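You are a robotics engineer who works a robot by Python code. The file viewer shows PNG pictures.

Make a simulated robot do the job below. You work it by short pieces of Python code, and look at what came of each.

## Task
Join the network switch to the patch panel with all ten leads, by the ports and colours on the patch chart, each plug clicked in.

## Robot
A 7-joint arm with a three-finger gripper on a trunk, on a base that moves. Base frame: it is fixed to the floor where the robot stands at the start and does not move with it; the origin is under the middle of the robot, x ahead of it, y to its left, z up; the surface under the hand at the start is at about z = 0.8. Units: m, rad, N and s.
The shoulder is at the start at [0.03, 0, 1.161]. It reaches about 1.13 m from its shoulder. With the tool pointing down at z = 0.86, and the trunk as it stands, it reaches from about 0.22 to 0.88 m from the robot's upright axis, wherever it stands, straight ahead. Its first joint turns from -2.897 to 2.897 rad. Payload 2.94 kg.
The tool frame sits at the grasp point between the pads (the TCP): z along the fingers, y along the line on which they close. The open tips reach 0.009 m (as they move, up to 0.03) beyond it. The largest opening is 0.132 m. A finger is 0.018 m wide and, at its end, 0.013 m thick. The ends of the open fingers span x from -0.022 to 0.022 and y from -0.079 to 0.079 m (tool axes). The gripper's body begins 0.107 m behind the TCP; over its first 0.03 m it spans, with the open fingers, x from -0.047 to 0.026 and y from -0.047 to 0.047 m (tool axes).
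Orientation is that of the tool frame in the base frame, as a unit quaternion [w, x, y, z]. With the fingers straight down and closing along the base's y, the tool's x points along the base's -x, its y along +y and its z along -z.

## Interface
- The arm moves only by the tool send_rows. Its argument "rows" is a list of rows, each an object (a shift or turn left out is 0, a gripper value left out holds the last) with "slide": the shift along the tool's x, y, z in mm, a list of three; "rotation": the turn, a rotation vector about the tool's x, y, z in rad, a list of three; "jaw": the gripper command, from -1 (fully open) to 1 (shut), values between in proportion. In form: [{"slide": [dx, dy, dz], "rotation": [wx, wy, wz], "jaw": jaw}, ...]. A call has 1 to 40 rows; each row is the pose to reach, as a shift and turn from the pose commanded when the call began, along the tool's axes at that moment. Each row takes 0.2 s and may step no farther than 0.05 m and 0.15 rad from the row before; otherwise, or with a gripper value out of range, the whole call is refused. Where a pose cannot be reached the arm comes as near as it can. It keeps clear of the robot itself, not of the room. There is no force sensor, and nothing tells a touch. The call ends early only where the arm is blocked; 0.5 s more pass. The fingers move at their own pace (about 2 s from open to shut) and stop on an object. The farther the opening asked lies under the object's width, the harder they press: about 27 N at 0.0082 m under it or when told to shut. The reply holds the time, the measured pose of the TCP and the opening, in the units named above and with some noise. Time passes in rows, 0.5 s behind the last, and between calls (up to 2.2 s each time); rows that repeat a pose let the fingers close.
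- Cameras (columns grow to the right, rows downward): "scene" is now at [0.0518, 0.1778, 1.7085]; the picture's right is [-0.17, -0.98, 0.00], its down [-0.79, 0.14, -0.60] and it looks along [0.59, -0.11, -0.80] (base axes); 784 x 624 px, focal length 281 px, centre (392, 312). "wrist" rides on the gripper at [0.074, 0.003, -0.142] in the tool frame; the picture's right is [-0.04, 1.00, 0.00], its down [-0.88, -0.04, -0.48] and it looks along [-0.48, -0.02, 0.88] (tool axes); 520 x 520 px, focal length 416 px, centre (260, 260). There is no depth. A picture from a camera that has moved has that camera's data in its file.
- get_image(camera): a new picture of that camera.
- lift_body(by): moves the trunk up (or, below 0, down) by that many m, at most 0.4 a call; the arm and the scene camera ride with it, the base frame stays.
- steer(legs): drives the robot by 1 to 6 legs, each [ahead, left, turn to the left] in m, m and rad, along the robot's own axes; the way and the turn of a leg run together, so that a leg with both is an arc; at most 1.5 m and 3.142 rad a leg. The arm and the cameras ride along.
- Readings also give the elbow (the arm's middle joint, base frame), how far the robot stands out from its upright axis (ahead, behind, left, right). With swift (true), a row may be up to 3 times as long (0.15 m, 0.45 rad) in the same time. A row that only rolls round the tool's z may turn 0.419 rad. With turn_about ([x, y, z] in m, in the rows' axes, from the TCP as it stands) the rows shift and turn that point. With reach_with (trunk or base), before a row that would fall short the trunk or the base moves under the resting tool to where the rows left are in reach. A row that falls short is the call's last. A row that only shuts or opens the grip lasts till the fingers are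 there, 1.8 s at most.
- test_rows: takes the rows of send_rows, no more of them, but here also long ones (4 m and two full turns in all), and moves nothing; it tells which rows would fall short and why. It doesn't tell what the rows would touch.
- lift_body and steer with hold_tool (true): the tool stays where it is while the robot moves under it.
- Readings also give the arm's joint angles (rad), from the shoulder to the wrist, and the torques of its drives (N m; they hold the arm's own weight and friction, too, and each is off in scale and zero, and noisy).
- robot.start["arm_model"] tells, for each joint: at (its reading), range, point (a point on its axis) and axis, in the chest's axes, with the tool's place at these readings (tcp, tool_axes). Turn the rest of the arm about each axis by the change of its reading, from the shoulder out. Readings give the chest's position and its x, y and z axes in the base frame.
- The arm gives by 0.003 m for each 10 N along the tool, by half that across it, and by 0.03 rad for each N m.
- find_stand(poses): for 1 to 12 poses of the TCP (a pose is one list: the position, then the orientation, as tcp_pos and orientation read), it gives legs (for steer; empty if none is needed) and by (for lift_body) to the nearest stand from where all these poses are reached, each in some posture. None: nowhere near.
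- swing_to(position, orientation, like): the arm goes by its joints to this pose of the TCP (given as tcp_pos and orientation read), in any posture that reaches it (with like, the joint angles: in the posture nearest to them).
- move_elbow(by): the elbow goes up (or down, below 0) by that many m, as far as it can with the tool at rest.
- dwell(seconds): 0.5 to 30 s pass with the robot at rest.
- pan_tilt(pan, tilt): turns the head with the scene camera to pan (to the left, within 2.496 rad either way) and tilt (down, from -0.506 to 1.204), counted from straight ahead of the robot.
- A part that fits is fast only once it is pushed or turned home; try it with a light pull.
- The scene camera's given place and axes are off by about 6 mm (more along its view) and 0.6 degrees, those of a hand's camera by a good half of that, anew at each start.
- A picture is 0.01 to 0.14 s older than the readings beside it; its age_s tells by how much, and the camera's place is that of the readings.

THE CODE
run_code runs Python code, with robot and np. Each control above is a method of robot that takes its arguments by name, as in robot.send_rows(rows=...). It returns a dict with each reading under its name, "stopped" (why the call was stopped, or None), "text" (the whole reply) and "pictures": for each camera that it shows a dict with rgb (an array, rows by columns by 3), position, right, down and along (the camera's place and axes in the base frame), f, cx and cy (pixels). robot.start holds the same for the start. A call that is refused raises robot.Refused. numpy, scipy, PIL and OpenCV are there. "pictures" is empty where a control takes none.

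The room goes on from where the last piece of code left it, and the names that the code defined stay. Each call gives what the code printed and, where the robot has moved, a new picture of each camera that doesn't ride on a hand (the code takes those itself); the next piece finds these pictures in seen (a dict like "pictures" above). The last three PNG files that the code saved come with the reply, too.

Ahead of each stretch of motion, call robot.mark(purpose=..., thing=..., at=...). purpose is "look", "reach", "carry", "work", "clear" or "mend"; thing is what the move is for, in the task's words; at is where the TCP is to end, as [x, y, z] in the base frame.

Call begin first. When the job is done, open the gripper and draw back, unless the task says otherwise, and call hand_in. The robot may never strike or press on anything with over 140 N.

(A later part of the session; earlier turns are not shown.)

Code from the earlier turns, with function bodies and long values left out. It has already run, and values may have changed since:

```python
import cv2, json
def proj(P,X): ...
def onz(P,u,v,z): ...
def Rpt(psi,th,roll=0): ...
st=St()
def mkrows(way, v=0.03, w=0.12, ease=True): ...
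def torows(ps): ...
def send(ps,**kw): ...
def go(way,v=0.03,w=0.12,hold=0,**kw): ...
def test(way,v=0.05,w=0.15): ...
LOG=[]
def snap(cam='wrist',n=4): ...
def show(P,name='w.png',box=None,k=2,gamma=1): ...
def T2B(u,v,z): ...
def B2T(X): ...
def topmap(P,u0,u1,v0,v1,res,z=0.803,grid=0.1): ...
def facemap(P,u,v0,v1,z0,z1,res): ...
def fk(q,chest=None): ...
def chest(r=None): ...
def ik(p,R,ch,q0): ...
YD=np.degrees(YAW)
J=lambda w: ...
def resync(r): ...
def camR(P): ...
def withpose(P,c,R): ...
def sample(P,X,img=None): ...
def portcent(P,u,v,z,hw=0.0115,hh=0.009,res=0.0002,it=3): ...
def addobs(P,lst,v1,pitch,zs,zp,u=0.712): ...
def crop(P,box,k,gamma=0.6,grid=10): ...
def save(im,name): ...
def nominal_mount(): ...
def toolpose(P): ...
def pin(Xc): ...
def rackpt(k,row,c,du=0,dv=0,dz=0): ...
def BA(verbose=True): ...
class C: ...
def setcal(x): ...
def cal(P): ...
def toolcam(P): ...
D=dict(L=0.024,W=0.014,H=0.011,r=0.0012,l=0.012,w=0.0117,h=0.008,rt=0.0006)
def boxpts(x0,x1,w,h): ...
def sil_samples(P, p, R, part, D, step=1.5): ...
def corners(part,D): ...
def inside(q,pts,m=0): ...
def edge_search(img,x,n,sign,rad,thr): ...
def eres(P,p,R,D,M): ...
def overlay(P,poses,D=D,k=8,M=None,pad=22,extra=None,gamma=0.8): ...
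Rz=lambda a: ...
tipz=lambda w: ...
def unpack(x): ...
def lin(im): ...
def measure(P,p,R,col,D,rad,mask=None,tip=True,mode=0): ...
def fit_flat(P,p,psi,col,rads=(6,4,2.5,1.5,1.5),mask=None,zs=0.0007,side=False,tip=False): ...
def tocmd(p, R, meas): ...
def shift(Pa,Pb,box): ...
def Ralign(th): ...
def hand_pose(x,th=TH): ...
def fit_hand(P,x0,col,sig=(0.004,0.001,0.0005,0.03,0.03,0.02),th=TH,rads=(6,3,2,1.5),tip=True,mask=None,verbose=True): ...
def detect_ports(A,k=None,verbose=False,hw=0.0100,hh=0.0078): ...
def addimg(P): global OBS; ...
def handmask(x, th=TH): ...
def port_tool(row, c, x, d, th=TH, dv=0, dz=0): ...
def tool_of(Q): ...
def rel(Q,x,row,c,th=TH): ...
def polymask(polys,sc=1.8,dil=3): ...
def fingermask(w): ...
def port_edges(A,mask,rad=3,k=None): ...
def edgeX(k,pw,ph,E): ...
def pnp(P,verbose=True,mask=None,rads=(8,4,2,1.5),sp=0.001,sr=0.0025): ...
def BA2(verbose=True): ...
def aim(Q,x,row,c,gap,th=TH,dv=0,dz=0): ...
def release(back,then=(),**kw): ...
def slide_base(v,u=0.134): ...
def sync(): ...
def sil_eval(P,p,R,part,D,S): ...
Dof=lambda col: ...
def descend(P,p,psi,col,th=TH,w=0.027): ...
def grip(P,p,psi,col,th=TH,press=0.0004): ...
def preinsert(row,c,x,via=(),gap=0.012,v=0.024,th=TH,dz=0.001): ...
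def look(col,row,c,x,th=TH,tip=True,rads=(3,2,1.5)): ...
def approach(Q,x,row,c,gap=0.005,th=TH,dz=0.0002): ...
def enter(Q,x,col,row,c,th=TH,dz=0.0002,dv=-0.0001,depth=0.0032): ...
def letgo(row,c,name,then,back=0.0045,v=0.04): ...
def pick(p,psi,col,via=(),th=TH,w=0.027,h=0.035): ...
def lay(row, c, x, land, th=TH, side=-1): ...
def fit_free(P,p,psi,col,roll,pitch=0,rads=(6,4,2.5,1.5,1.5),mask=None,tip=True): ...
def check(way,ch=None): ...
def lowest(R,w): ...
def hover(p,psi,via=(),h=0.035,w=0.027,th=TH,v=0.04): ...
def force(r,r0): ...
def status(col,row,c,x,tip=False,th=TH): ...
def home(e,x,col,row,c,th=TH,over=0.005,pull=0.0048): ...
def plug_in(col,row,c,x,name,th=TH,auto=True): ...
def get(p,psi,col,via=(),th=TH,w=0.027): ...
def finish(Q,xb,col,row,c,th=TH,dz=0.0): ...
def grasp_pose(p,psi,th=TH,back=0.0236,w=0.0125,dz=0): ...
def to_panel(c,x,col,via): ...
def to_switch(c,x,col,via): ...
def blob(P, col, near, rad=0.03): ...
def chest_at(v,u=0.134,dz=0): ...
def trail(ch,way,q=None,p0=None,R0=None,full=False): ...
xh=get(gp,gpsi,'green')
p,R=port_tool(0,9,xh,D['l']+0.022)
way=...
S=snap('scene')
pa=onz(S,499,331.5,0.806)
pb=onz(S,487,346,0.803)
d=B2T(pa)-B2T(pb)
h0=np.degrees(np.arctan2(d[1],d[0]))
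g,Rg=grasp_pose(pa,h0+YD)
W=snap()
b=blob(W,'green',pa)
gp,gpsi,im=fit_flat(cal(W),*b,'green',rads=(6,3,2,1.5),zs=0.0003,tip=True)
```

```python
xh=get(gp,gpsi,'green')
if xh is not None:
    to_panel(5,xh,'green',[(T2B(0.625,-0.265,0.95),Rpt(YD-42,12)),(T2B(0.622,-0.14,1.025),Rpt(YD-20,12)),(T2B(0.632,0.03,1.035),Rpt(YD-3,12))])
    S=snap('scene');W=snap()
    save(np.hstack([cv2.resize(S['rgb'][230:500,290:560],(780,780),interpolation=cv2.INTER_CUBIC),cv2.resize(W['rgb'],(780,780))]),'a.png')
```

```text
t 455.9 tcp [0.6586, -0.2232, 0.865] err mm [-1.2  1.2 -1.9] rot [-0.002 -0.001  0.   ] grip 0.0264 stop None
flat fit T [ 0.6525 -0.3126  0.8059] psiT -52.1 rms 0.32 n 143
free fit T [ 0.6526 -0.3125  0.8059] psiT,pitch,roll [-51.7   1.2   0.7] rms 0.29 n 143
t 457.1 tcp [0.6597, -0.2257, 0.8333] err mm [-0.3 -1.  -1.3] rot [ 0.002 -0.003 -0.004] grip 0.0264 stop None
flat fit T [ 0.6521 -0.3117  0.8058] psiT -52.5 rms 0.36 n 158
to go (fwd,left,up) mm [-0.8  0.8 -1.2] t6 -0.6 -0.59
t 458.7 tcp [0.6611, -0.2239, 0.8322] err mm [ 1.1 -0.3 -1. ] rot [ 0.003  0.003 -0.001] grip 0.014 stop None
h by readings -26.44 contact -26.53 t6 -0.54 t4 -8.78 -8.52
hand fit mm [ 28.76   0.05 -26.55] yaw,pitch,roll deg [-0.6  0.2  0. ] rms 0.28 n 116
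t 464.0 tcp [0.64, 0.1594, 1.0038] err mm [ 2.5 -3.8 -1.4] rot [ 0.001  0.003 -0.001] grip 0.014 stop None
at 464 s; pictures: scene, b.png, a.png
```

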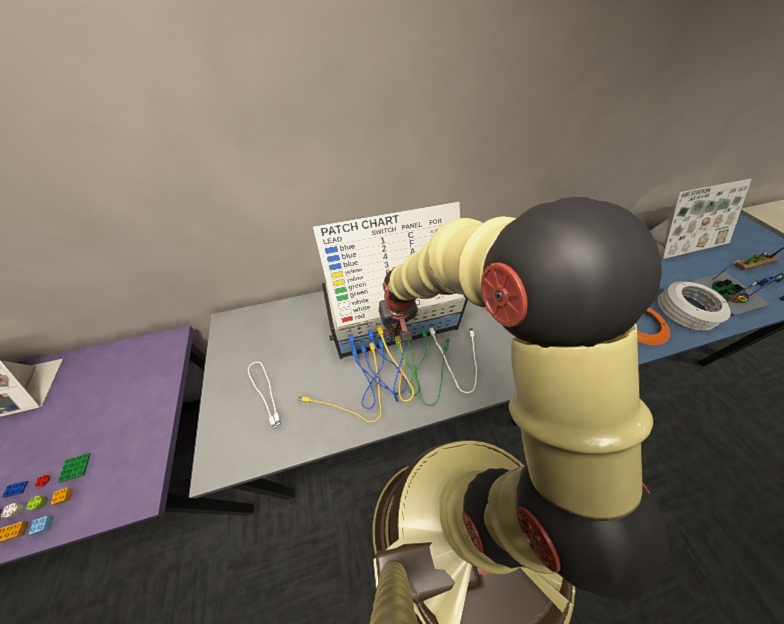

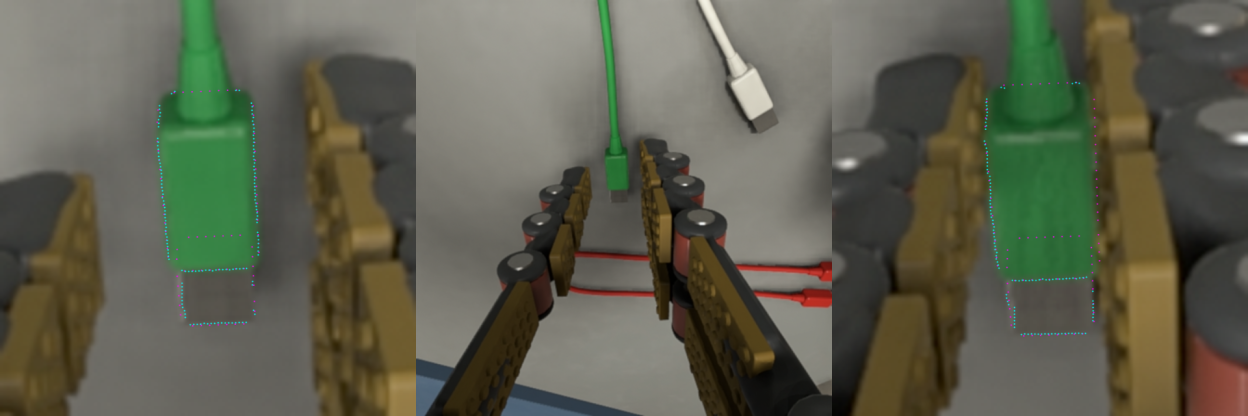

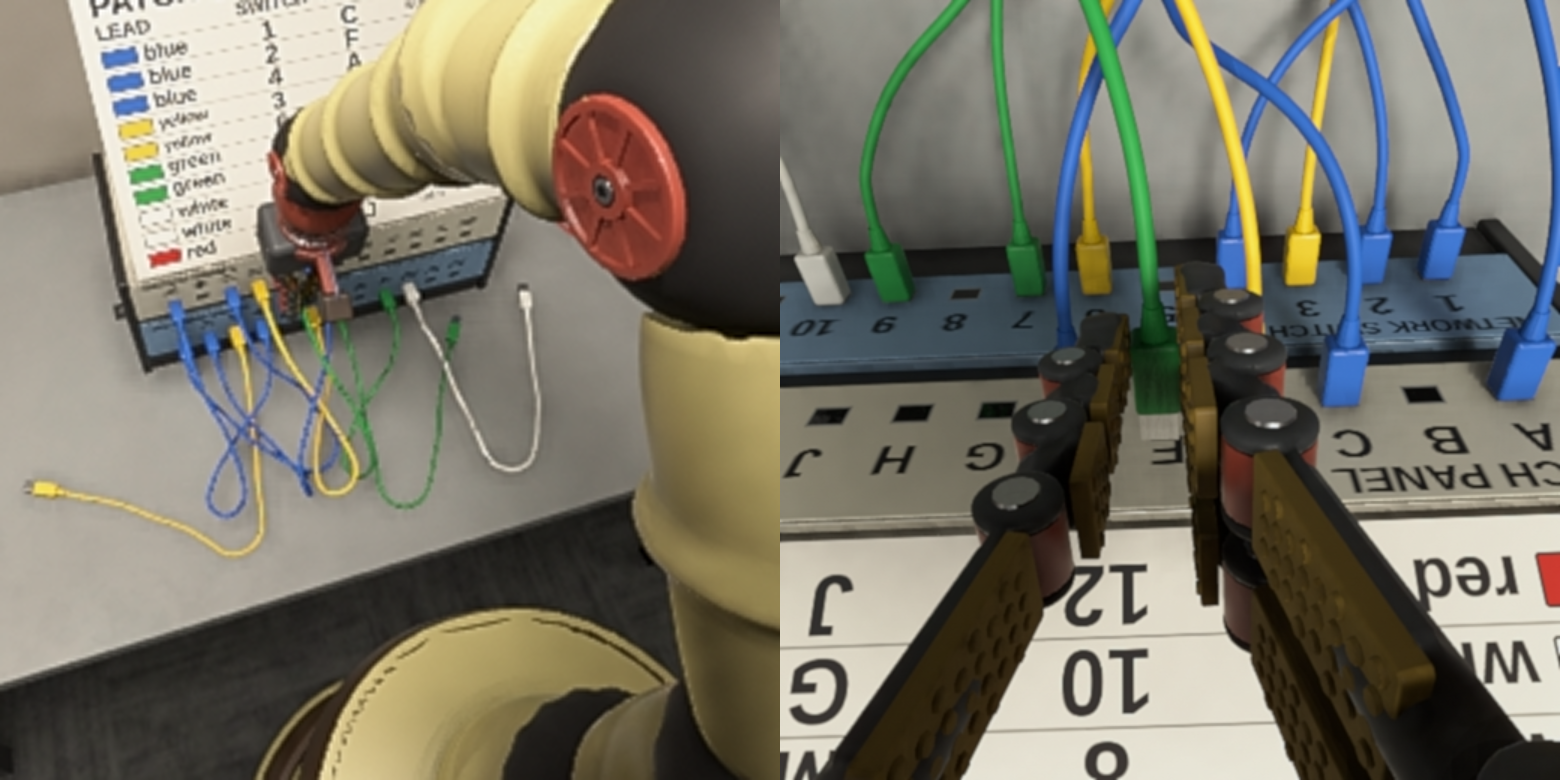

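```python
ok,Q,xc=plug_in('green',1,5,xh,'green plug into panel port E',auto=False)
```

```text
pnp [(0, 5), (0, 8), (1, 2), (1, 7), (1, 8), (1, 9)] n 145 / 145 corr [ 0.6  1.2  0.2 -0.5 -0.1  0.4] rms 0.25
hand fit mm [ 28.48  -0.05 -26.57] yaw,pitch,roll deg [-1.1  0.5 -0. ] rms 0.24 n 119
tip rel. port (in,left,up) mm [-18.13  -1.57  33.12] yaw,pitch,roll [-0.6  0.5  0. ]
t 465.5 tcp [0.6528, 0.1638, 0.9713] err mm [0.  2.1 0.6] rot [-0.005 -0.002 -0.001] grip 0.014 stop None
pnp [(0, 5), (0, 8), (1, 2), (1, 5), (1, 7), (1, 8), (1, 9)] n 131 / 131 corr [ 0.6  0.3 -0.7 -0.2  0.6 -0.6] rms 0.22
hand fit mm [ 28.69  -0.19 -26.55] yaw,pitch,roll deg [-1.1  0.5  0. ] rms 0.28 n 108
tip rel. port (in,left,up) mm [-5.04 -0.36  0.33] yaw,pitch,roll [-0.1 -0.1 -0.2]
STOP before entering
at 465 s; pictures: scene, a.png
```

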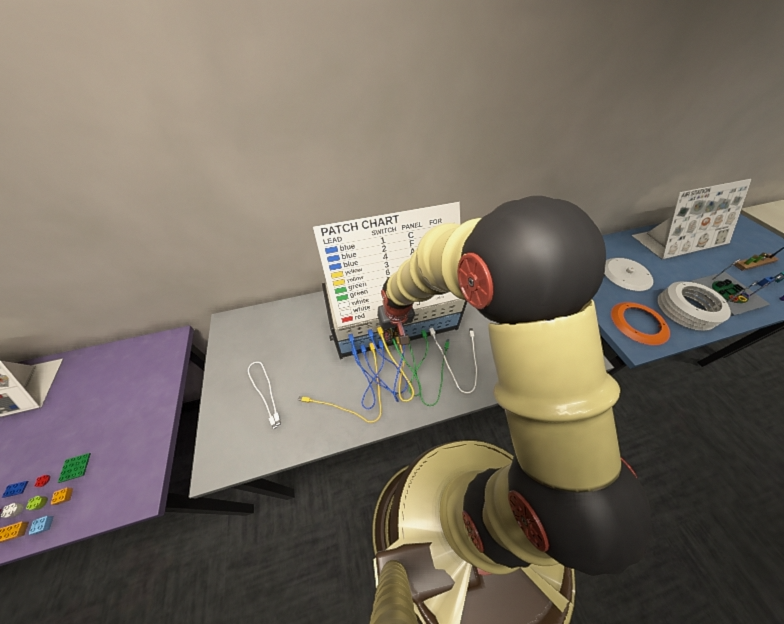

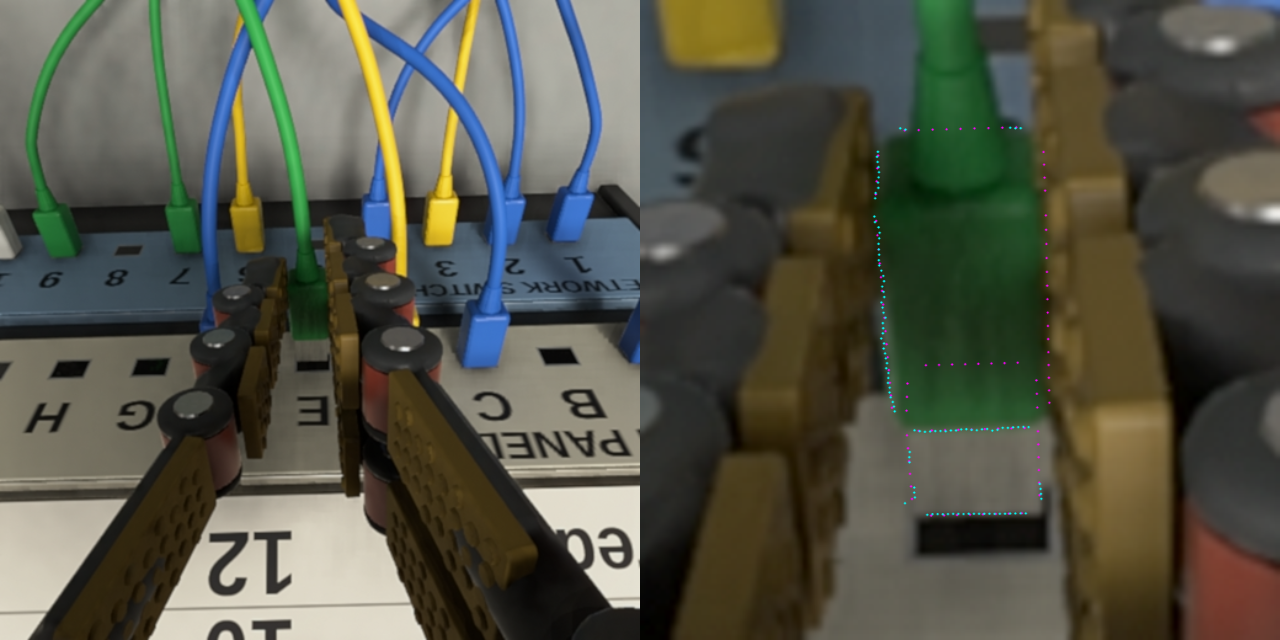

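```python
ok,Q,xc=finish(Q,C.xb,'green',1,5,dz=0.0002)
```

```text
t 466.6 tcp [0.6591, 0.1648, 0.9709] err mm [-2.2  2.   0.4] rot [-0.003  0.006 -0.   ] grip 0.014 stop None
tip rel. port (in,left,up) mm [1.87 0.13 0.66] yaw,pitch,roll [-0.3  0.3 -0.2]
   in+up 2.53 unslipped [1.85 0.24 0.73] s 28.71 force N [ 4.6  0.4 -0.7]
t 467.7 tcp [0.6696, 0.1658, 0.9718] err mm [-5.3  1.7  1.3] rot [-0.007  0.012 -0.005] grip 0.014 stop None
tip rel. port (in,left,up) mm [11.26  0.12  0.75] yaw,pitch,roll [-0.6  0.5 -0.3]
   in+up 12.02 unslipped [11.04  0.32  0.85] s 28.91 force N [15.5  3.4 -5. ]
t 468.6 tcp [0.6682, 0.1661, 0.9709] err mm [3.  2.9 0.4] rot [-0.004 -0.01  -0.003] grip 0.014 stop None
tip rel. port (in,left,up) mm [11.08  0.22  0.84] yaw,pitch,roll [-0.5 -0.4 -0.2]
   in+up 11.92 unslipped [10.93  0.36  0.74] s 28.84 force N [-6.1  1.7  1.4]
HELD
at 469 s; pictures: scene, a.png
```

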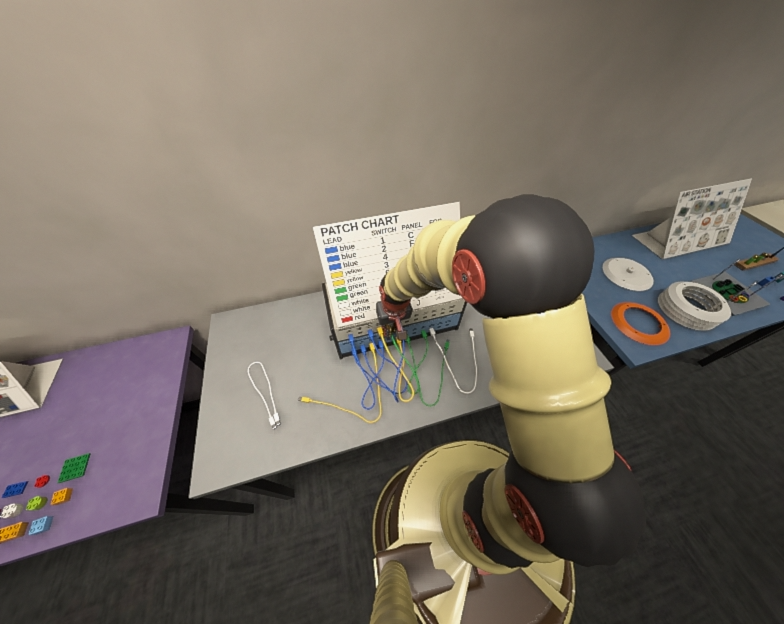

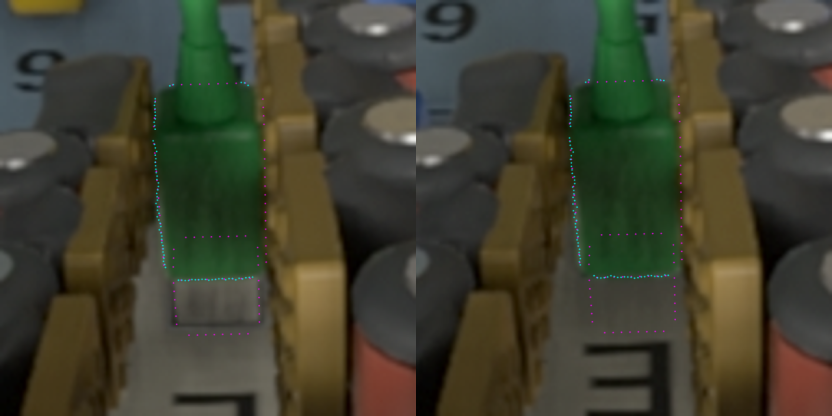

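```python
Wp=[P for P in LOG if P['cam']=='wrist' and abs(B2T(P['cmd'][0])[1]+0.029)<0.005 and P['cmd'][0][2]>0.94][0]
b=blob(Wp,'green',T2B(0.66,-0.117,0.806));gp,gpsi,im=fit_flat(cal(Wp),*b,'green',rads=(6,3,2,1.5),zs=0.0003,tip=True)
g,Rg=grasp_pose(gp,gpsi)
r=letgo(1,5,'green plug in panel port E',[(T2B(0.655,0.097,1.025),None,None)],back=0.0032)
robot.mark(purpose='reach',thing='green lead',at=g.tolist())
r=go([(T2B(0.64,0.02,1.025),Rpt(YD-8,12),J(0.024)),(T2B(0.642,-0.085,0.99),Rpt(YD-24,12)),(g+[0,0,0.095],Rg,None,0.025)],v=0.04,w=0.14);sync()
W=snap();gp,gpsi,im=fit_flat(cal(W),gp,gpsi,'green',rads=(6,3,2,1.5),zs=0.0003,tip=True)
save(np.hstack([cv2.resize(p['rgb'],(900,900),interpolation=cv2.INTER_CUBIC) for p in(Wp,W)]),'a.png')
```

```text
flat fit T [ 0.6663 -0.1173  0.8059] psiT -33.3 rms 0.44 n 115
t 470.0 tcp [0.6678, 0.1663, 0.9714] err mm [-0.5  2.8  0.9] rot [-0.003  0.002 -0.002] grip 0.02 stop None
t 471.8 tcp [0.6389, 0.1625, 1.025] err mm [-3.1  0.6  0. ] rot [-0.005 -0.002 -0.005] grip 0.02 stop None
t 474.6 tcp [0.6525, -0.0326, 0.9279] err mm [3.9 4.  1. ] rot [0.004 0.002 0.   ] grip 0.0238 stop None
flat fit T [ 0.6678 -0.1181  0.806 ] psiT -33.2 rms 0.32 n 118
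at 475 s; pictures: scene, a.png
```

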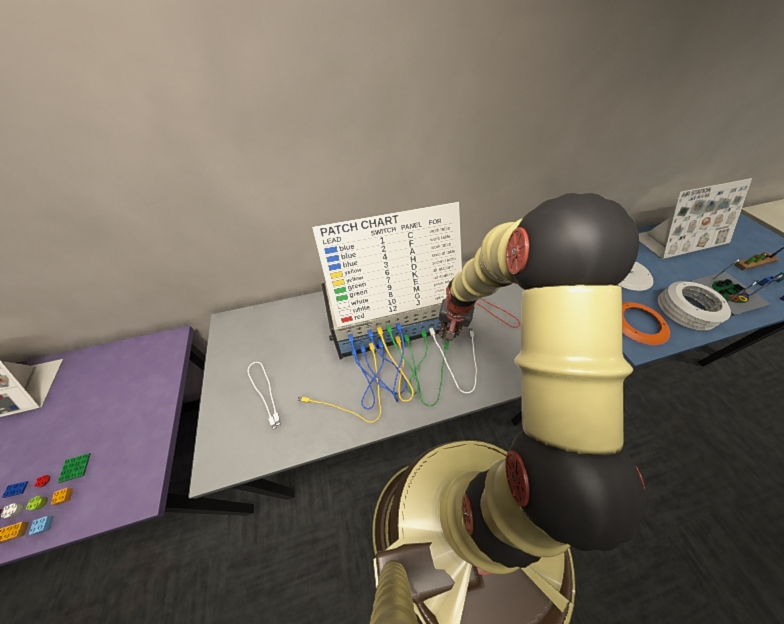

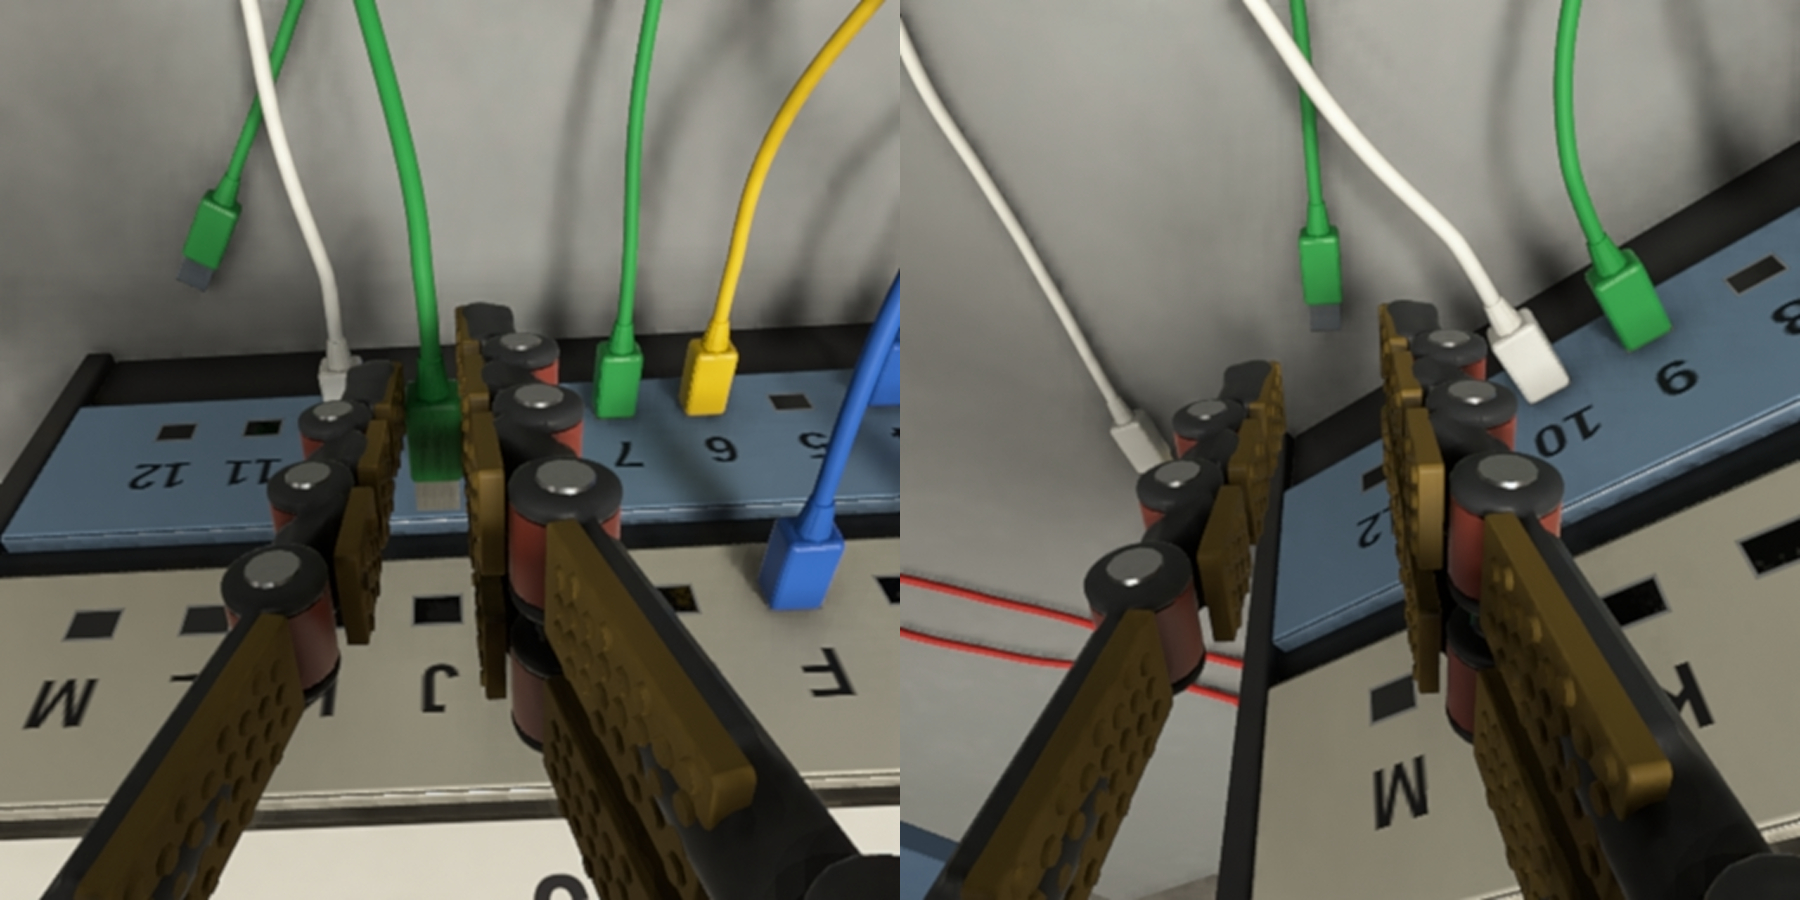

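```python
A1,A2=cal(W),cal(Wp);k=520/900
pl=np.array([(335,345),(328,280),(305,225),(285,170),(270,110),(258,50),(250,0),(243,-50)])*k
pl=np.array([a+(b-a)*t for a,b in zip(pl[:-1],pl[1:]) for t in np.linspace(0,1,40)])
g,Rg=grasp_pose(gp,gpsi);f=Rz(np.radians(gpsi));cab=[]
for q in np.array([(597,305),(560,250),(520,212),(470,165),(420,112),(380,55),(350,5)])*k:
    zs=np.arange(0.80,0.875,0.0005);X=np.array([onz(A1,q[0],q[1],z) for z in zs]);d=np.linalg.norm(proj(A2,X)[:,None]-pl[None],axis=2).min(1);X=X[d.argmin()];cab.append(X)
    print(B2T(X).round(4),'rel TCP fwd,left,up',(f.T@(X-g)*1000).round(1),'tool',(Rg.T@(X-g)*1000).round(1),d.min().round(2))
```

```text
[ 0.6769 -0.0612  0.8585] rel TCP fwd,left,up [ 5.9 52.6 26.6] tool [-11.3  52.6 -24.8] 1.86
[ 0.6633 -0.0633  0.843 ] rel TCP fwd,left,up [-4.3 43.4 11.1] tool [  1.9  43.4 -11.8] 0.18
[ 0.6511 -0.0683  0.8315] rel TCP fwd,left,up [-11.8  32.5  -0.4] tool [11.7 32.5 -2.1] 0.1
[ 0.6335 -0.0741  0.822 ] rel TCP fwd,left,up [-23.4  18.   -9.9] tool [24.9 18.   4.8] 0.31
[ 0.6171 -0.0811  0.8   ] rel TCP fwd,left,up [-33.3   3.2 -31.9] tool [39.2  3.2 24.3] 0.41
[ 0.5971 -0.081   0.8   ] rel TCP fwd,left,up [-50.   -7.6 -31.9] tool [55.6 -7.6 20.8] 0.49
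[ 0.5817 -0.0792  0.8035] rel TCP fwd,left,up [-63.9 -14.5 -28.4] tool [ 68.4 -14.5  14.5] 0.06
at 475 s; pictures: none, as the robot has not moved
```

```python
gc,Rc_=tocmd(g,Rg,toolpose(W));F_=f[:,0]
r=go([(gc+F_*0.006+[0,0,0.06],Rc_,J(0.024),0.02),(gc+F_*0.006+[0,0,0.03],Rc_,J(0.024),0.014)])
P=snap();gp,gpsi,im0=fit_flat(cal(P),gp,gpsi,'green',rads=(6,3,2,1.5),zs=0.0003,tip=True)
save(np.hstack([im0,cv2.resize(P['rgb'],(640,640))]),'a.png')
```

```text
t 475.8 tcp [0.6557, -0.0415, 0.8601] err mm [-0.5 -1.3 -1.8] rot [ 0.002 -0.002  0.006] grip 0.0238 stop None
flat fit T [ 0.6663 -0.1171  0.8059] psiT -33.2 rms 0.37 n 133
at 476 s; pictures: scene, a.png
```

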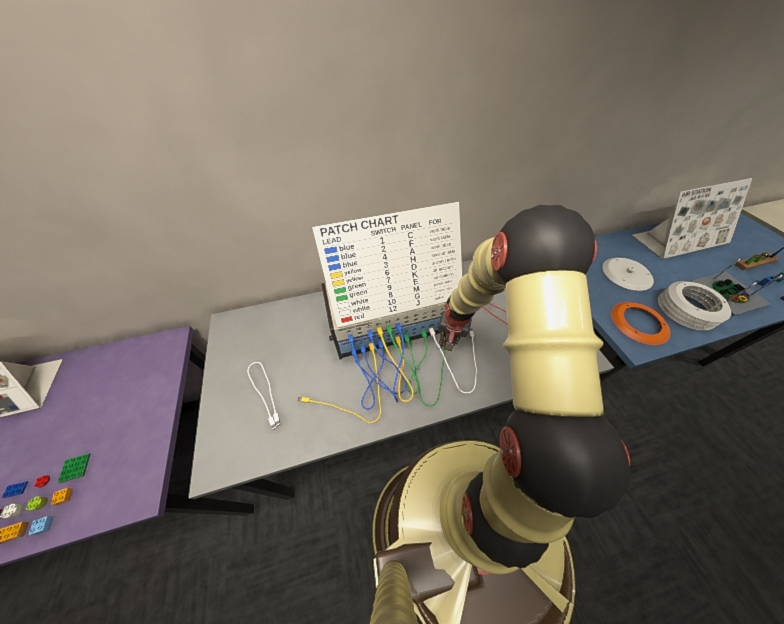

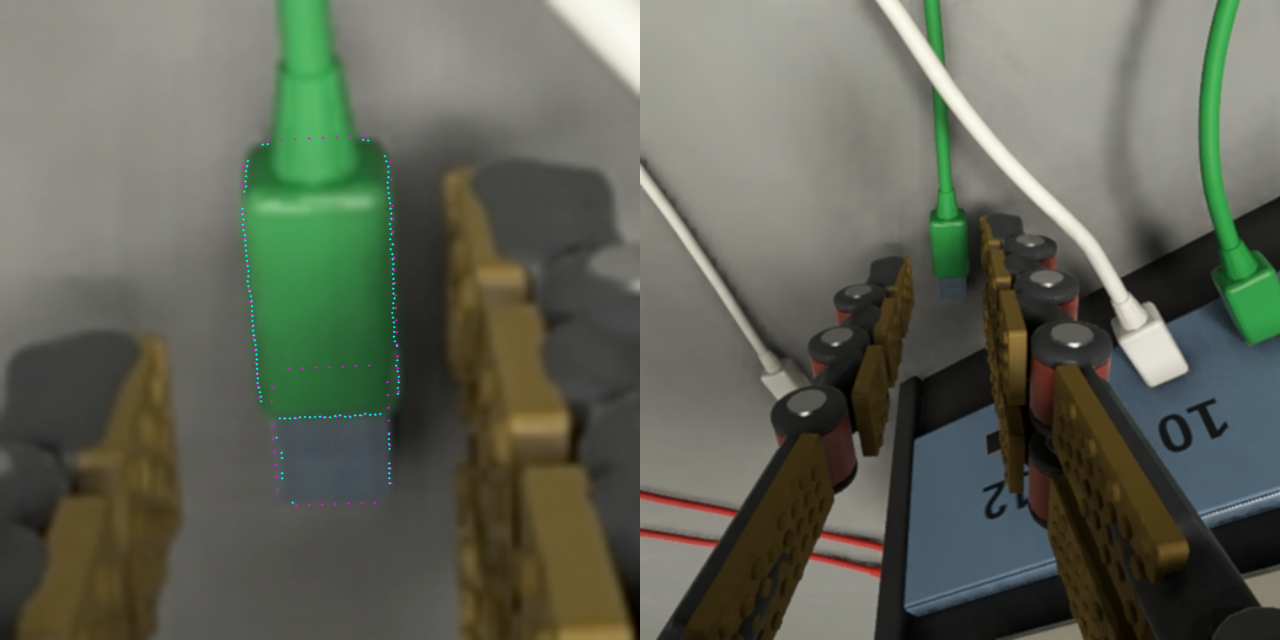

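```python
P,gp,gpsi,im2=descend(P,gp,gpsi,'green',w=0.024)
P,xh,im=grip(P,gp,gpsi,'green')
save(np.hstack([im,cv2.resize(P['rgb'],(640,640))]),'a.png')
```

```text
t 476.8 tcp [0.6477, -0.0372, 0.834] err mm [-1.3 -1.7 -2.1] rot [ 0.004 -0.002  0.003] grip 0.0238 stop None
flat fit T [ 0.666  -0.1178  0.8059] psiT -33.7 rms 0.35 n 128
to go (fwd,left,up) mm [ 1.   0.2 -2.3] t6 -0.53 -0.68
t 478.7 tcp [0.6492, -0.0373, 0.8313] err mm [-0.8 -1.5 -2.3] rot [0.002 0.001 0.003] grip 0.0144 stop None
h by readings -25.56 contact -26.53 t6 -0.07 t4 -7.35 -7.83
hand fit mm [ 29.31   0.04 -26.53] yaw,pitch,roll deg [-0.5  0.   0. ] rms 0.18 n 81
at 479 s; pictures: scene, a.png
```

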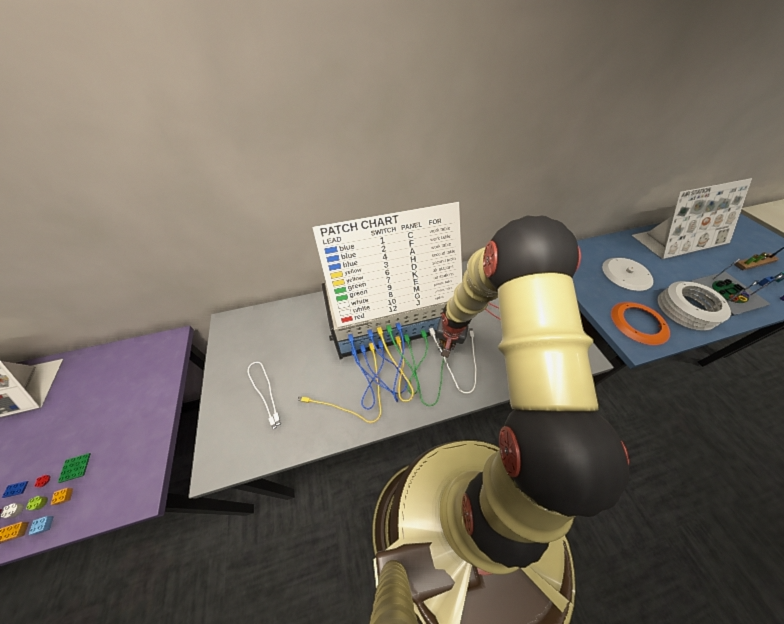

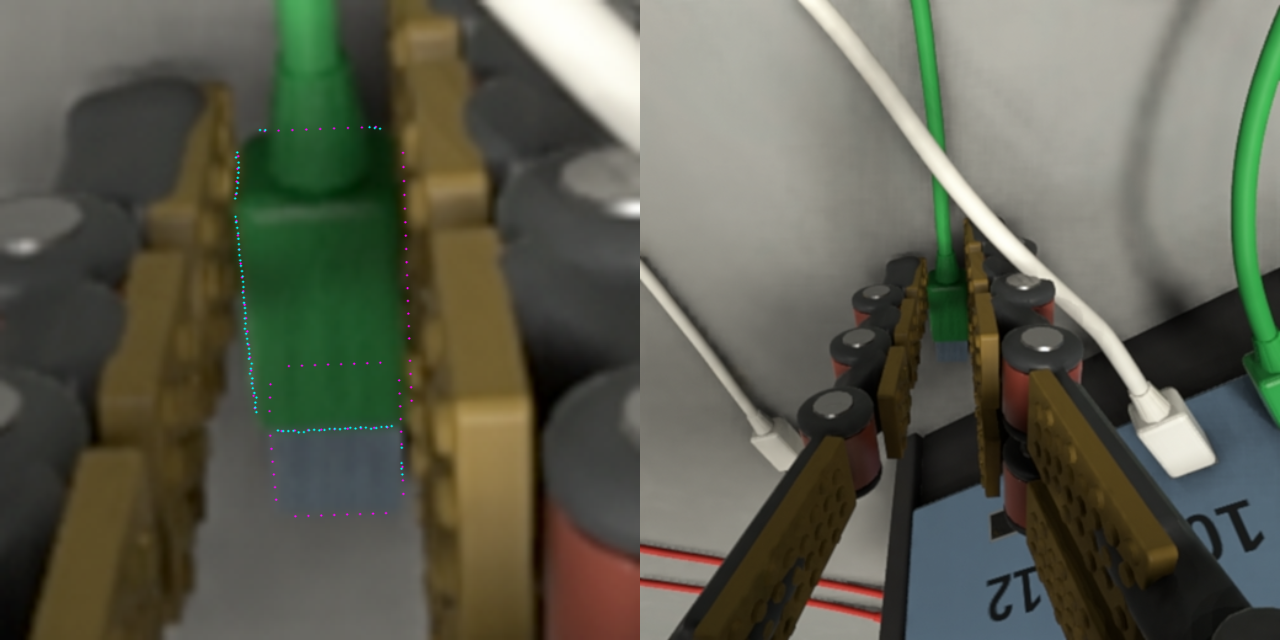

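```python
robot.mark(purpose='carry',thing='green lead',at=port_tool(1,10,xh,0.02)[0].tolist())
p,R=port_tool(1,10,xh,D['l']+0.02)
r=go([(st.p+T2B(0.003,-0.004,0.014),None,None,0.009),(T2B(0.654,-0.155,0.875),Rpt(YD-34,12),None,0.016),(T2B(0.652,-0.155,0.945),Rpt(YD-24,12)),(T2B(0.65,-0.11,0.985),Rpt(YD-9,12)),(p+[0,0,0.018],R,None,0.014)],v=0.02,w=0.13);sync()
S=snap('scene');W=snap()
save(np.hstack([cv2.resize(S['rgb'][260:440,340:520],(780,780),interpolation=cv2.INTER_CUBIC),cv2.resize(W['rgb'],(780,780))]),'a.png')
```

```text
t 482.6 tcp [0.6518, 0.0025, 0.9867] err mm [-0.6 -1.5 -1.6] rot [-0.    -0.005 -0.002] grip 0.0144 stop None
at 483 s; pictures: scene, a.png
```

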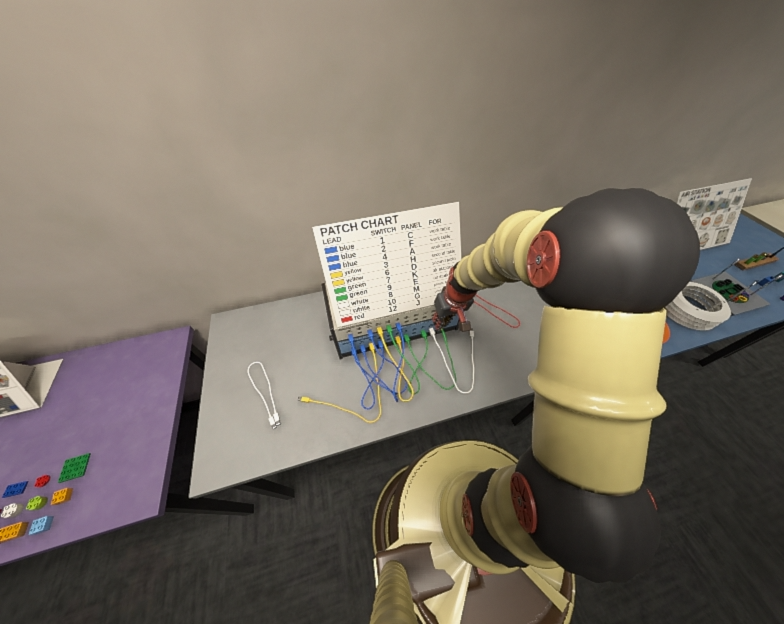

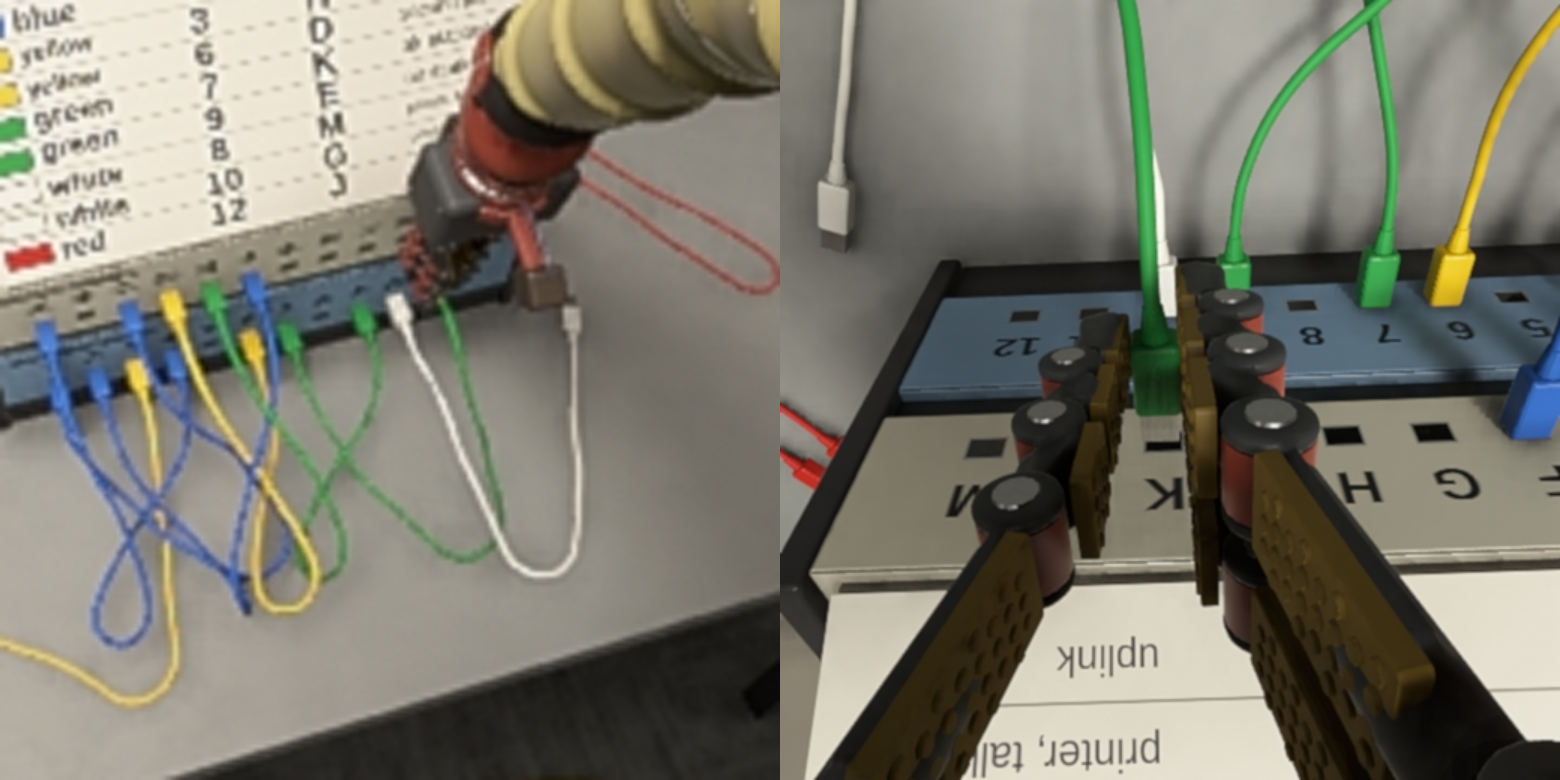

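```python
ok,Q,xc=plug_in('green',1,10,xh,'green plug into panel port K')
```

```text
pnp [(0, 5), (0, 8), (0, 11), (0, 12), (1, 7), (1, 8), (1, 10), (1, 12)] n 189 / 189 corr [ 1.3  0.9 -0.2 -0.9  1.5  1.3] rms 0.24
hand fit mm [ 29.22  -0.03 -26.54] yaw,pitch,roll deg [-1.1  0.2 -0. ] rms 0.27 n 113
tip rel. port (in,left,up) mm [-20.37  -0.23  16.15] yaw,pitch,roll [-0.6  0.1 -0.1]
t 483.6 tcp [0.6657, 0.0046, 0.971] err mm [-1.4  1.   0.2] rot [-0.002  0.003 -0.001] grip 0.0144 stop None
pnp [(0, 5), (0, 8), (0, 11), (0, 12), (1, 7), (1, 8), (1, 10), (1, 12)] n 201 / 201 corr [0.9 0.8 0.1 1.  0.4 0.3] rms 0.23
hand fit mm [ 29.3   -0.22 -26.53] yaw,pitch,roll deg [-1.4  0.4 -0. ] rms 0.31 n 119
tip rel. port (in,left,up) mm [-6.08  0.09  0.58] yaw,pitch,roll [-0.5  0.3  0. ]
t 484.7 tcp [0.6741, 0.0046, 0.9706] err mm [-2.7  0.2  0.1] rot [ 0.001  0.007 -0.001] grip 0.0144 stop None
tip rel. port (in,left,up) mm [ 2.27 -0.22 -0.15] yaw,pitch,roll [-0.6  0.4  0. ]
   in+up 2.11 unslipped [ 1.92 -0.01 -0.09] s 29.64 force N [ 3.2 -0.6  0.2]
t 485.9 tcp [0.6842, 0.0052, 0.9695] err mm [-5.7 -0.4 -1. ] rot [0.001 0.013 0.002] grip 0.0144 stop None
tip rel. port (in,left,up) mm [11.62 -0.25 -0.09] yaw,pitch,roll [-0.6  0.6 -0. ]
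   in+up 11.53 unslipped [11.08 -0.03  0.02] s 29.84 force N [12.  -0.9 -5.3]
t 486.7 tcp [0.683, 0.005, 0.9702] err mm [ 2.8  0.3 -0.3] rot [-0.002 -0.003  0.003] grip 0.0144 stop None
tip rel. port (in,left,up) mm [11.49 -0.26 -0.01] yaw,pitch,roll [-0.5 -0.2 -0.2]
   in+up 11.49 unslipped [10.98 -0.06 -0.07] s 29.81 force N [-8.  -1.3  2. ]
HELD
at 487 s; pictures: scene, a.png
```

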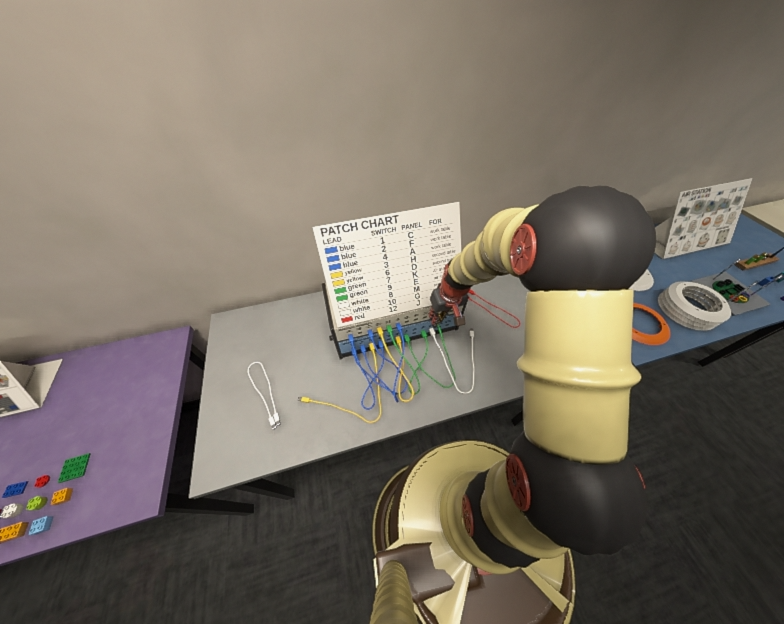

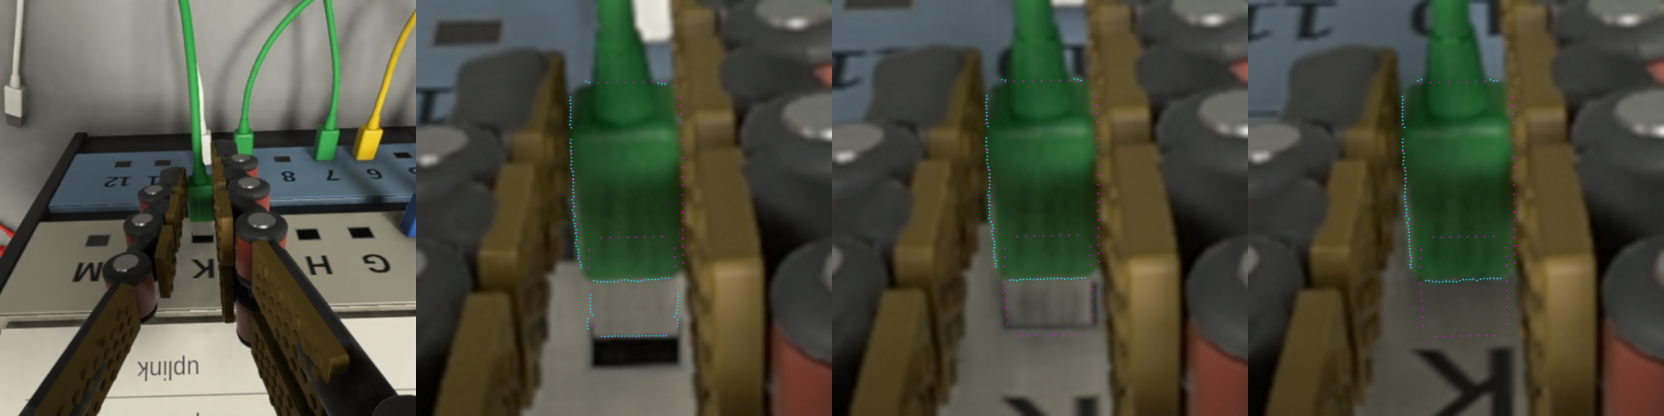

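```python
S=snap('scene',8);save(topmap(S,0.48,0.82,0.38,0.64,0.0004,z=0.806,grid=0.05),'a.png')
Ws=[P for P in LOG if P['cam']=='wrist' and B2T(P['cmd'][0])[1]>0.38 and B2T(P['cmd'][0])[0]<0.8]
print([(P['id'],B2T(P['cmd'][0]).round(2)) for P in Ws])
gp,gpsi=T2B(0.55,0.503,0.806),190+YD
g,Rg=grasp_pose(gp,gpsi)
way=[(T2B(0.652,-0.06,1.03),None,None),(T2B(0.625,0.03,1.065),Rpt(YD+18,12),J(0.027)),(T2B(0.60,0.24,1.07),Rpt(YD+70,12)),(T2B(0.595,0.43,1.04),Rpt(YD+135,12)),(T2B(0.59,0.50,0.96),Rpt(YD+180,12)),(g+T2B(0.01,0,0.075),Rg,None,0.02)]
test(way);check(way+[(g,Rg)])
```

```text
[(28, array([0.68, 0.45, 1.22])), (56, array([0.74, 0.39, 1.28])), (165, array([0.64, 0.4 , 1.04])), (166, array([0.69, 0.4 , 0.87])), (167, array([0.69, 0.4 , 0.83])), (168, array([0.69, 0.4 , 0.83])), (197, array([0.76, 0.48, 0.9 ])), (198, array([0.77, 0.47, 0.87])), (199, array([0.77, 0.47, 0.84])), (200, array([0.77, 0.48, 0.83]))]
would fall short: row 23, 24, 25 (row 23: joint 7 at its end (1 is at the shoulder); short by 0.003 m and 0.925 rad; another posture of the arm reaches the last pose; with reach_with the robot looks for a place from which the rows are in reach)
[ 0.65 -0.05  1.03] [ 0.14 -0.03  0.52  1.92  0.12  0.53 -0.4 ] 0.0 0.0 elbow [0.29 0.02 1.57] wrist [ 0.59 -0.05  1.3 ]
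[0.63 0.02 1.06] [ 0.02 -0.12  0.5   1.98  0.15  0.59 -0.52] 0.0 0.0 elbow [0.26 0.04 1.59] wrist [0.57 0.   1.32]
[0.62 0.08 1.07] [-0.1  -0.15  0.5   2.    0.19  0.62 -0.7 ] 0.0 0.0 elbow [0.25 0.06 1.59] wrist [0.57 0.05 1.33]
[0.61 0.15 1.07] [-0.23 -0.14  0.5   1.98  0.22  0.65 -0.87] 0.0 0.0 elbow [0.25 0.07 1.59] wrist [0.57 0.11 1.33]
[0.6  0.21 1.07] [-0.36 -0.11  0.5   1.94  0.25  0.69 -1.04] 0.0 0.0 elbow [0.26 0.08 1.59] wrist [0.58 0.16 1.33]
[0.6  0.27 1.07] [-0.46 -0.05  0.5   1.87  0.27  0.73 -1.24] 0.0 0.0 elbow [0.28 0.1  1.58] wrist [0.59 0.21 1.33]
[0.6  0.32 1.06] [-0.54  0.02  0.5   1.79  0.28  0.78 -1.44] 0.0 0.0 elbow [0.3  0.12 1.57] wrist [0.6  0.26 1.32]
[0.6  0.36 1.05] [-0.62  0.11  0.49  1.7   0.28  0.84 -1.64] 0.0 0.0 elbow [0.33 0.15 1.56] wrist [0.62 0.31 1.31]
[0.6  0.41 1.04] [-0.7   0.2   0.47  1.6   0.27  0.9  -1.83] 0.0 0.0 elbow [0.35 0.18 1.54] wrist [0.63 0.37 1.31]
[0.59 0.45 1.02] [-0.75  0.3   0.46  1.51  0.24  0.95 -2.04] 0.0 0.0 elbow [0.37 0.21 1.52] wrist [0.64 0.41 1.28]
[0.59 0.47 0.99] [-0.8   0.4   0.46  1.43  0.21  0.98 -2.25] 0.0 0.0 elbow [0.38 0.24 1.49] wrist [0.64 0.45 1.26]
[0.59 0.5  0.96] [-0.84  0.49  0.45  1.35  0.17  1.01 -2.46] 0.0 0.0 elbow [0.4  0.27 1.47] wrist [0.65 0.49 1.23]
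[0.59 0.5  0.94] [-0.86  0.53  0.45  1.32  0.16  1.   -2.54] 0.0 0.0 elbow [0.4  0.28 1.45] wrist [0.65 0.51 1.21]
[0.59 0.51 0.93] [-0.87  0.57  0.46  1.3   0.15  0.99 -2.59] 0.0 0.0 elbow [0.41 0.29 1.44] wrist [0.64 0.51 1.19]
[0.59 0.51 0.91] [-0.87  0.6   0.47  1.29  0.14  0.97 -2.64] 0.0 0.0 elbow [0.41 0.29 1.43] wrist [0.64 0.52 1.17]
[0.58 0.51 0.83] [-0.88  0.69  0.51  1.26  0.15  0.86 -2.65] 0.0 0.0 elbow [0.43 0.31 1.39] wrist [0.63 0.52 1.09]
at 487 s; pictures: scene, a.png
```

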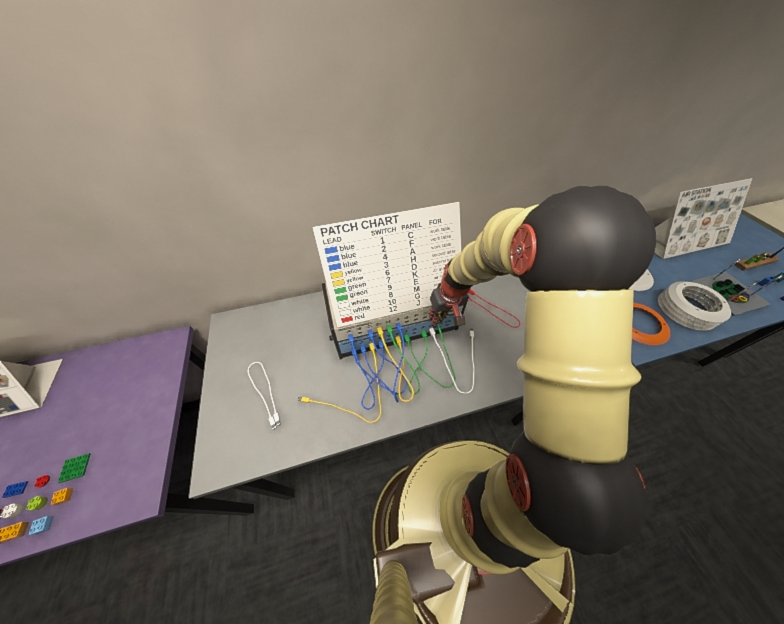

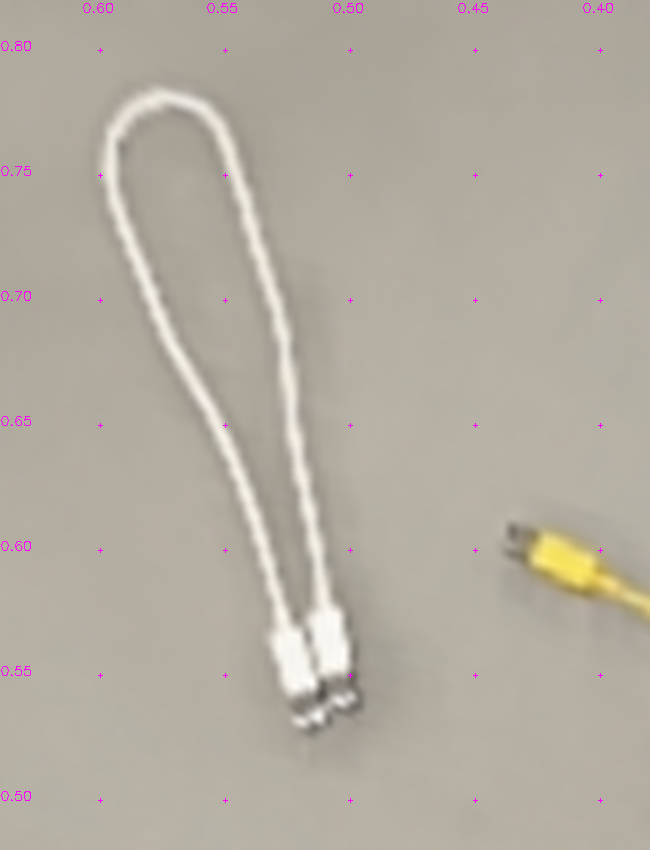

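```python
r=letgo(1,10,'green plug in panel port K',[way[0]],back=0.0032)
robot.mark(purpose='reach',thing='white lead',at=g.tolist())
r=go([(T2B(0.625,0.03,1.065),Rpt(YD+18,12),J(0.027)),(T2B(0.60,0.24,1.07),Rpt(YD+70,12),J(0.04)),(T2B(0.605,0.41,1.04),Rpt(YD+130,9),J(0.05))],v=0.042,w=0.145)
w3=[(T2B(0.622,0.49,0.95),Rpt(YD+180,4)),(T2B(0.625,0.50,0.885),Rpt(YD+192,3),None,0.022)]
t=robot.test_rows(rows=torows(mkrows(w3,0.042,0.145)))['text'];print(t)
if 'every row is in reach' in t:
    r=go(w3,v=0.042,w=0.145);sync();print(r['joint angles'])
    W=snap();A=cal(W);show(W,'a.png',k=1.8);save(topmap(A,0.50,0.70,0.42,0.60,0.00025,z=0.804,grid=0.02),'b.png')
```

```text
t 488.2 tcp [0.6826, 0.0051, 0.9701] err mm [-0.8  0.1 -0.4] rot [0.001 0.005 0.001] grip 0.0199 stop None
t 490.0 tcp [0.6521, 0.0076, 1.031] err mm [-2.6  2.2  1. ] rot [0.001 0.005 0.001] grip 0.0199 stop None
t 494.6 tcp [0.5605, 0.4658, 1.0365] err mm [-0.5 -2.6 -3.5] rot [-0.002 -0.003  0.003] grip 0.0493 stop None
every row is in reach
t 497.1 tcp [0.5724, 0.5589, 0.8826] err mm [ 0.4 -1.  -2.4] rot [-0.004 -0.002 -0.   ] grip 0.0493 stop None
[-0.857, 0.553, 0.524, 1.325, 0.035, 0.78, -2.627]
at 497 s; pictures: scene, a.png, b.png
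```

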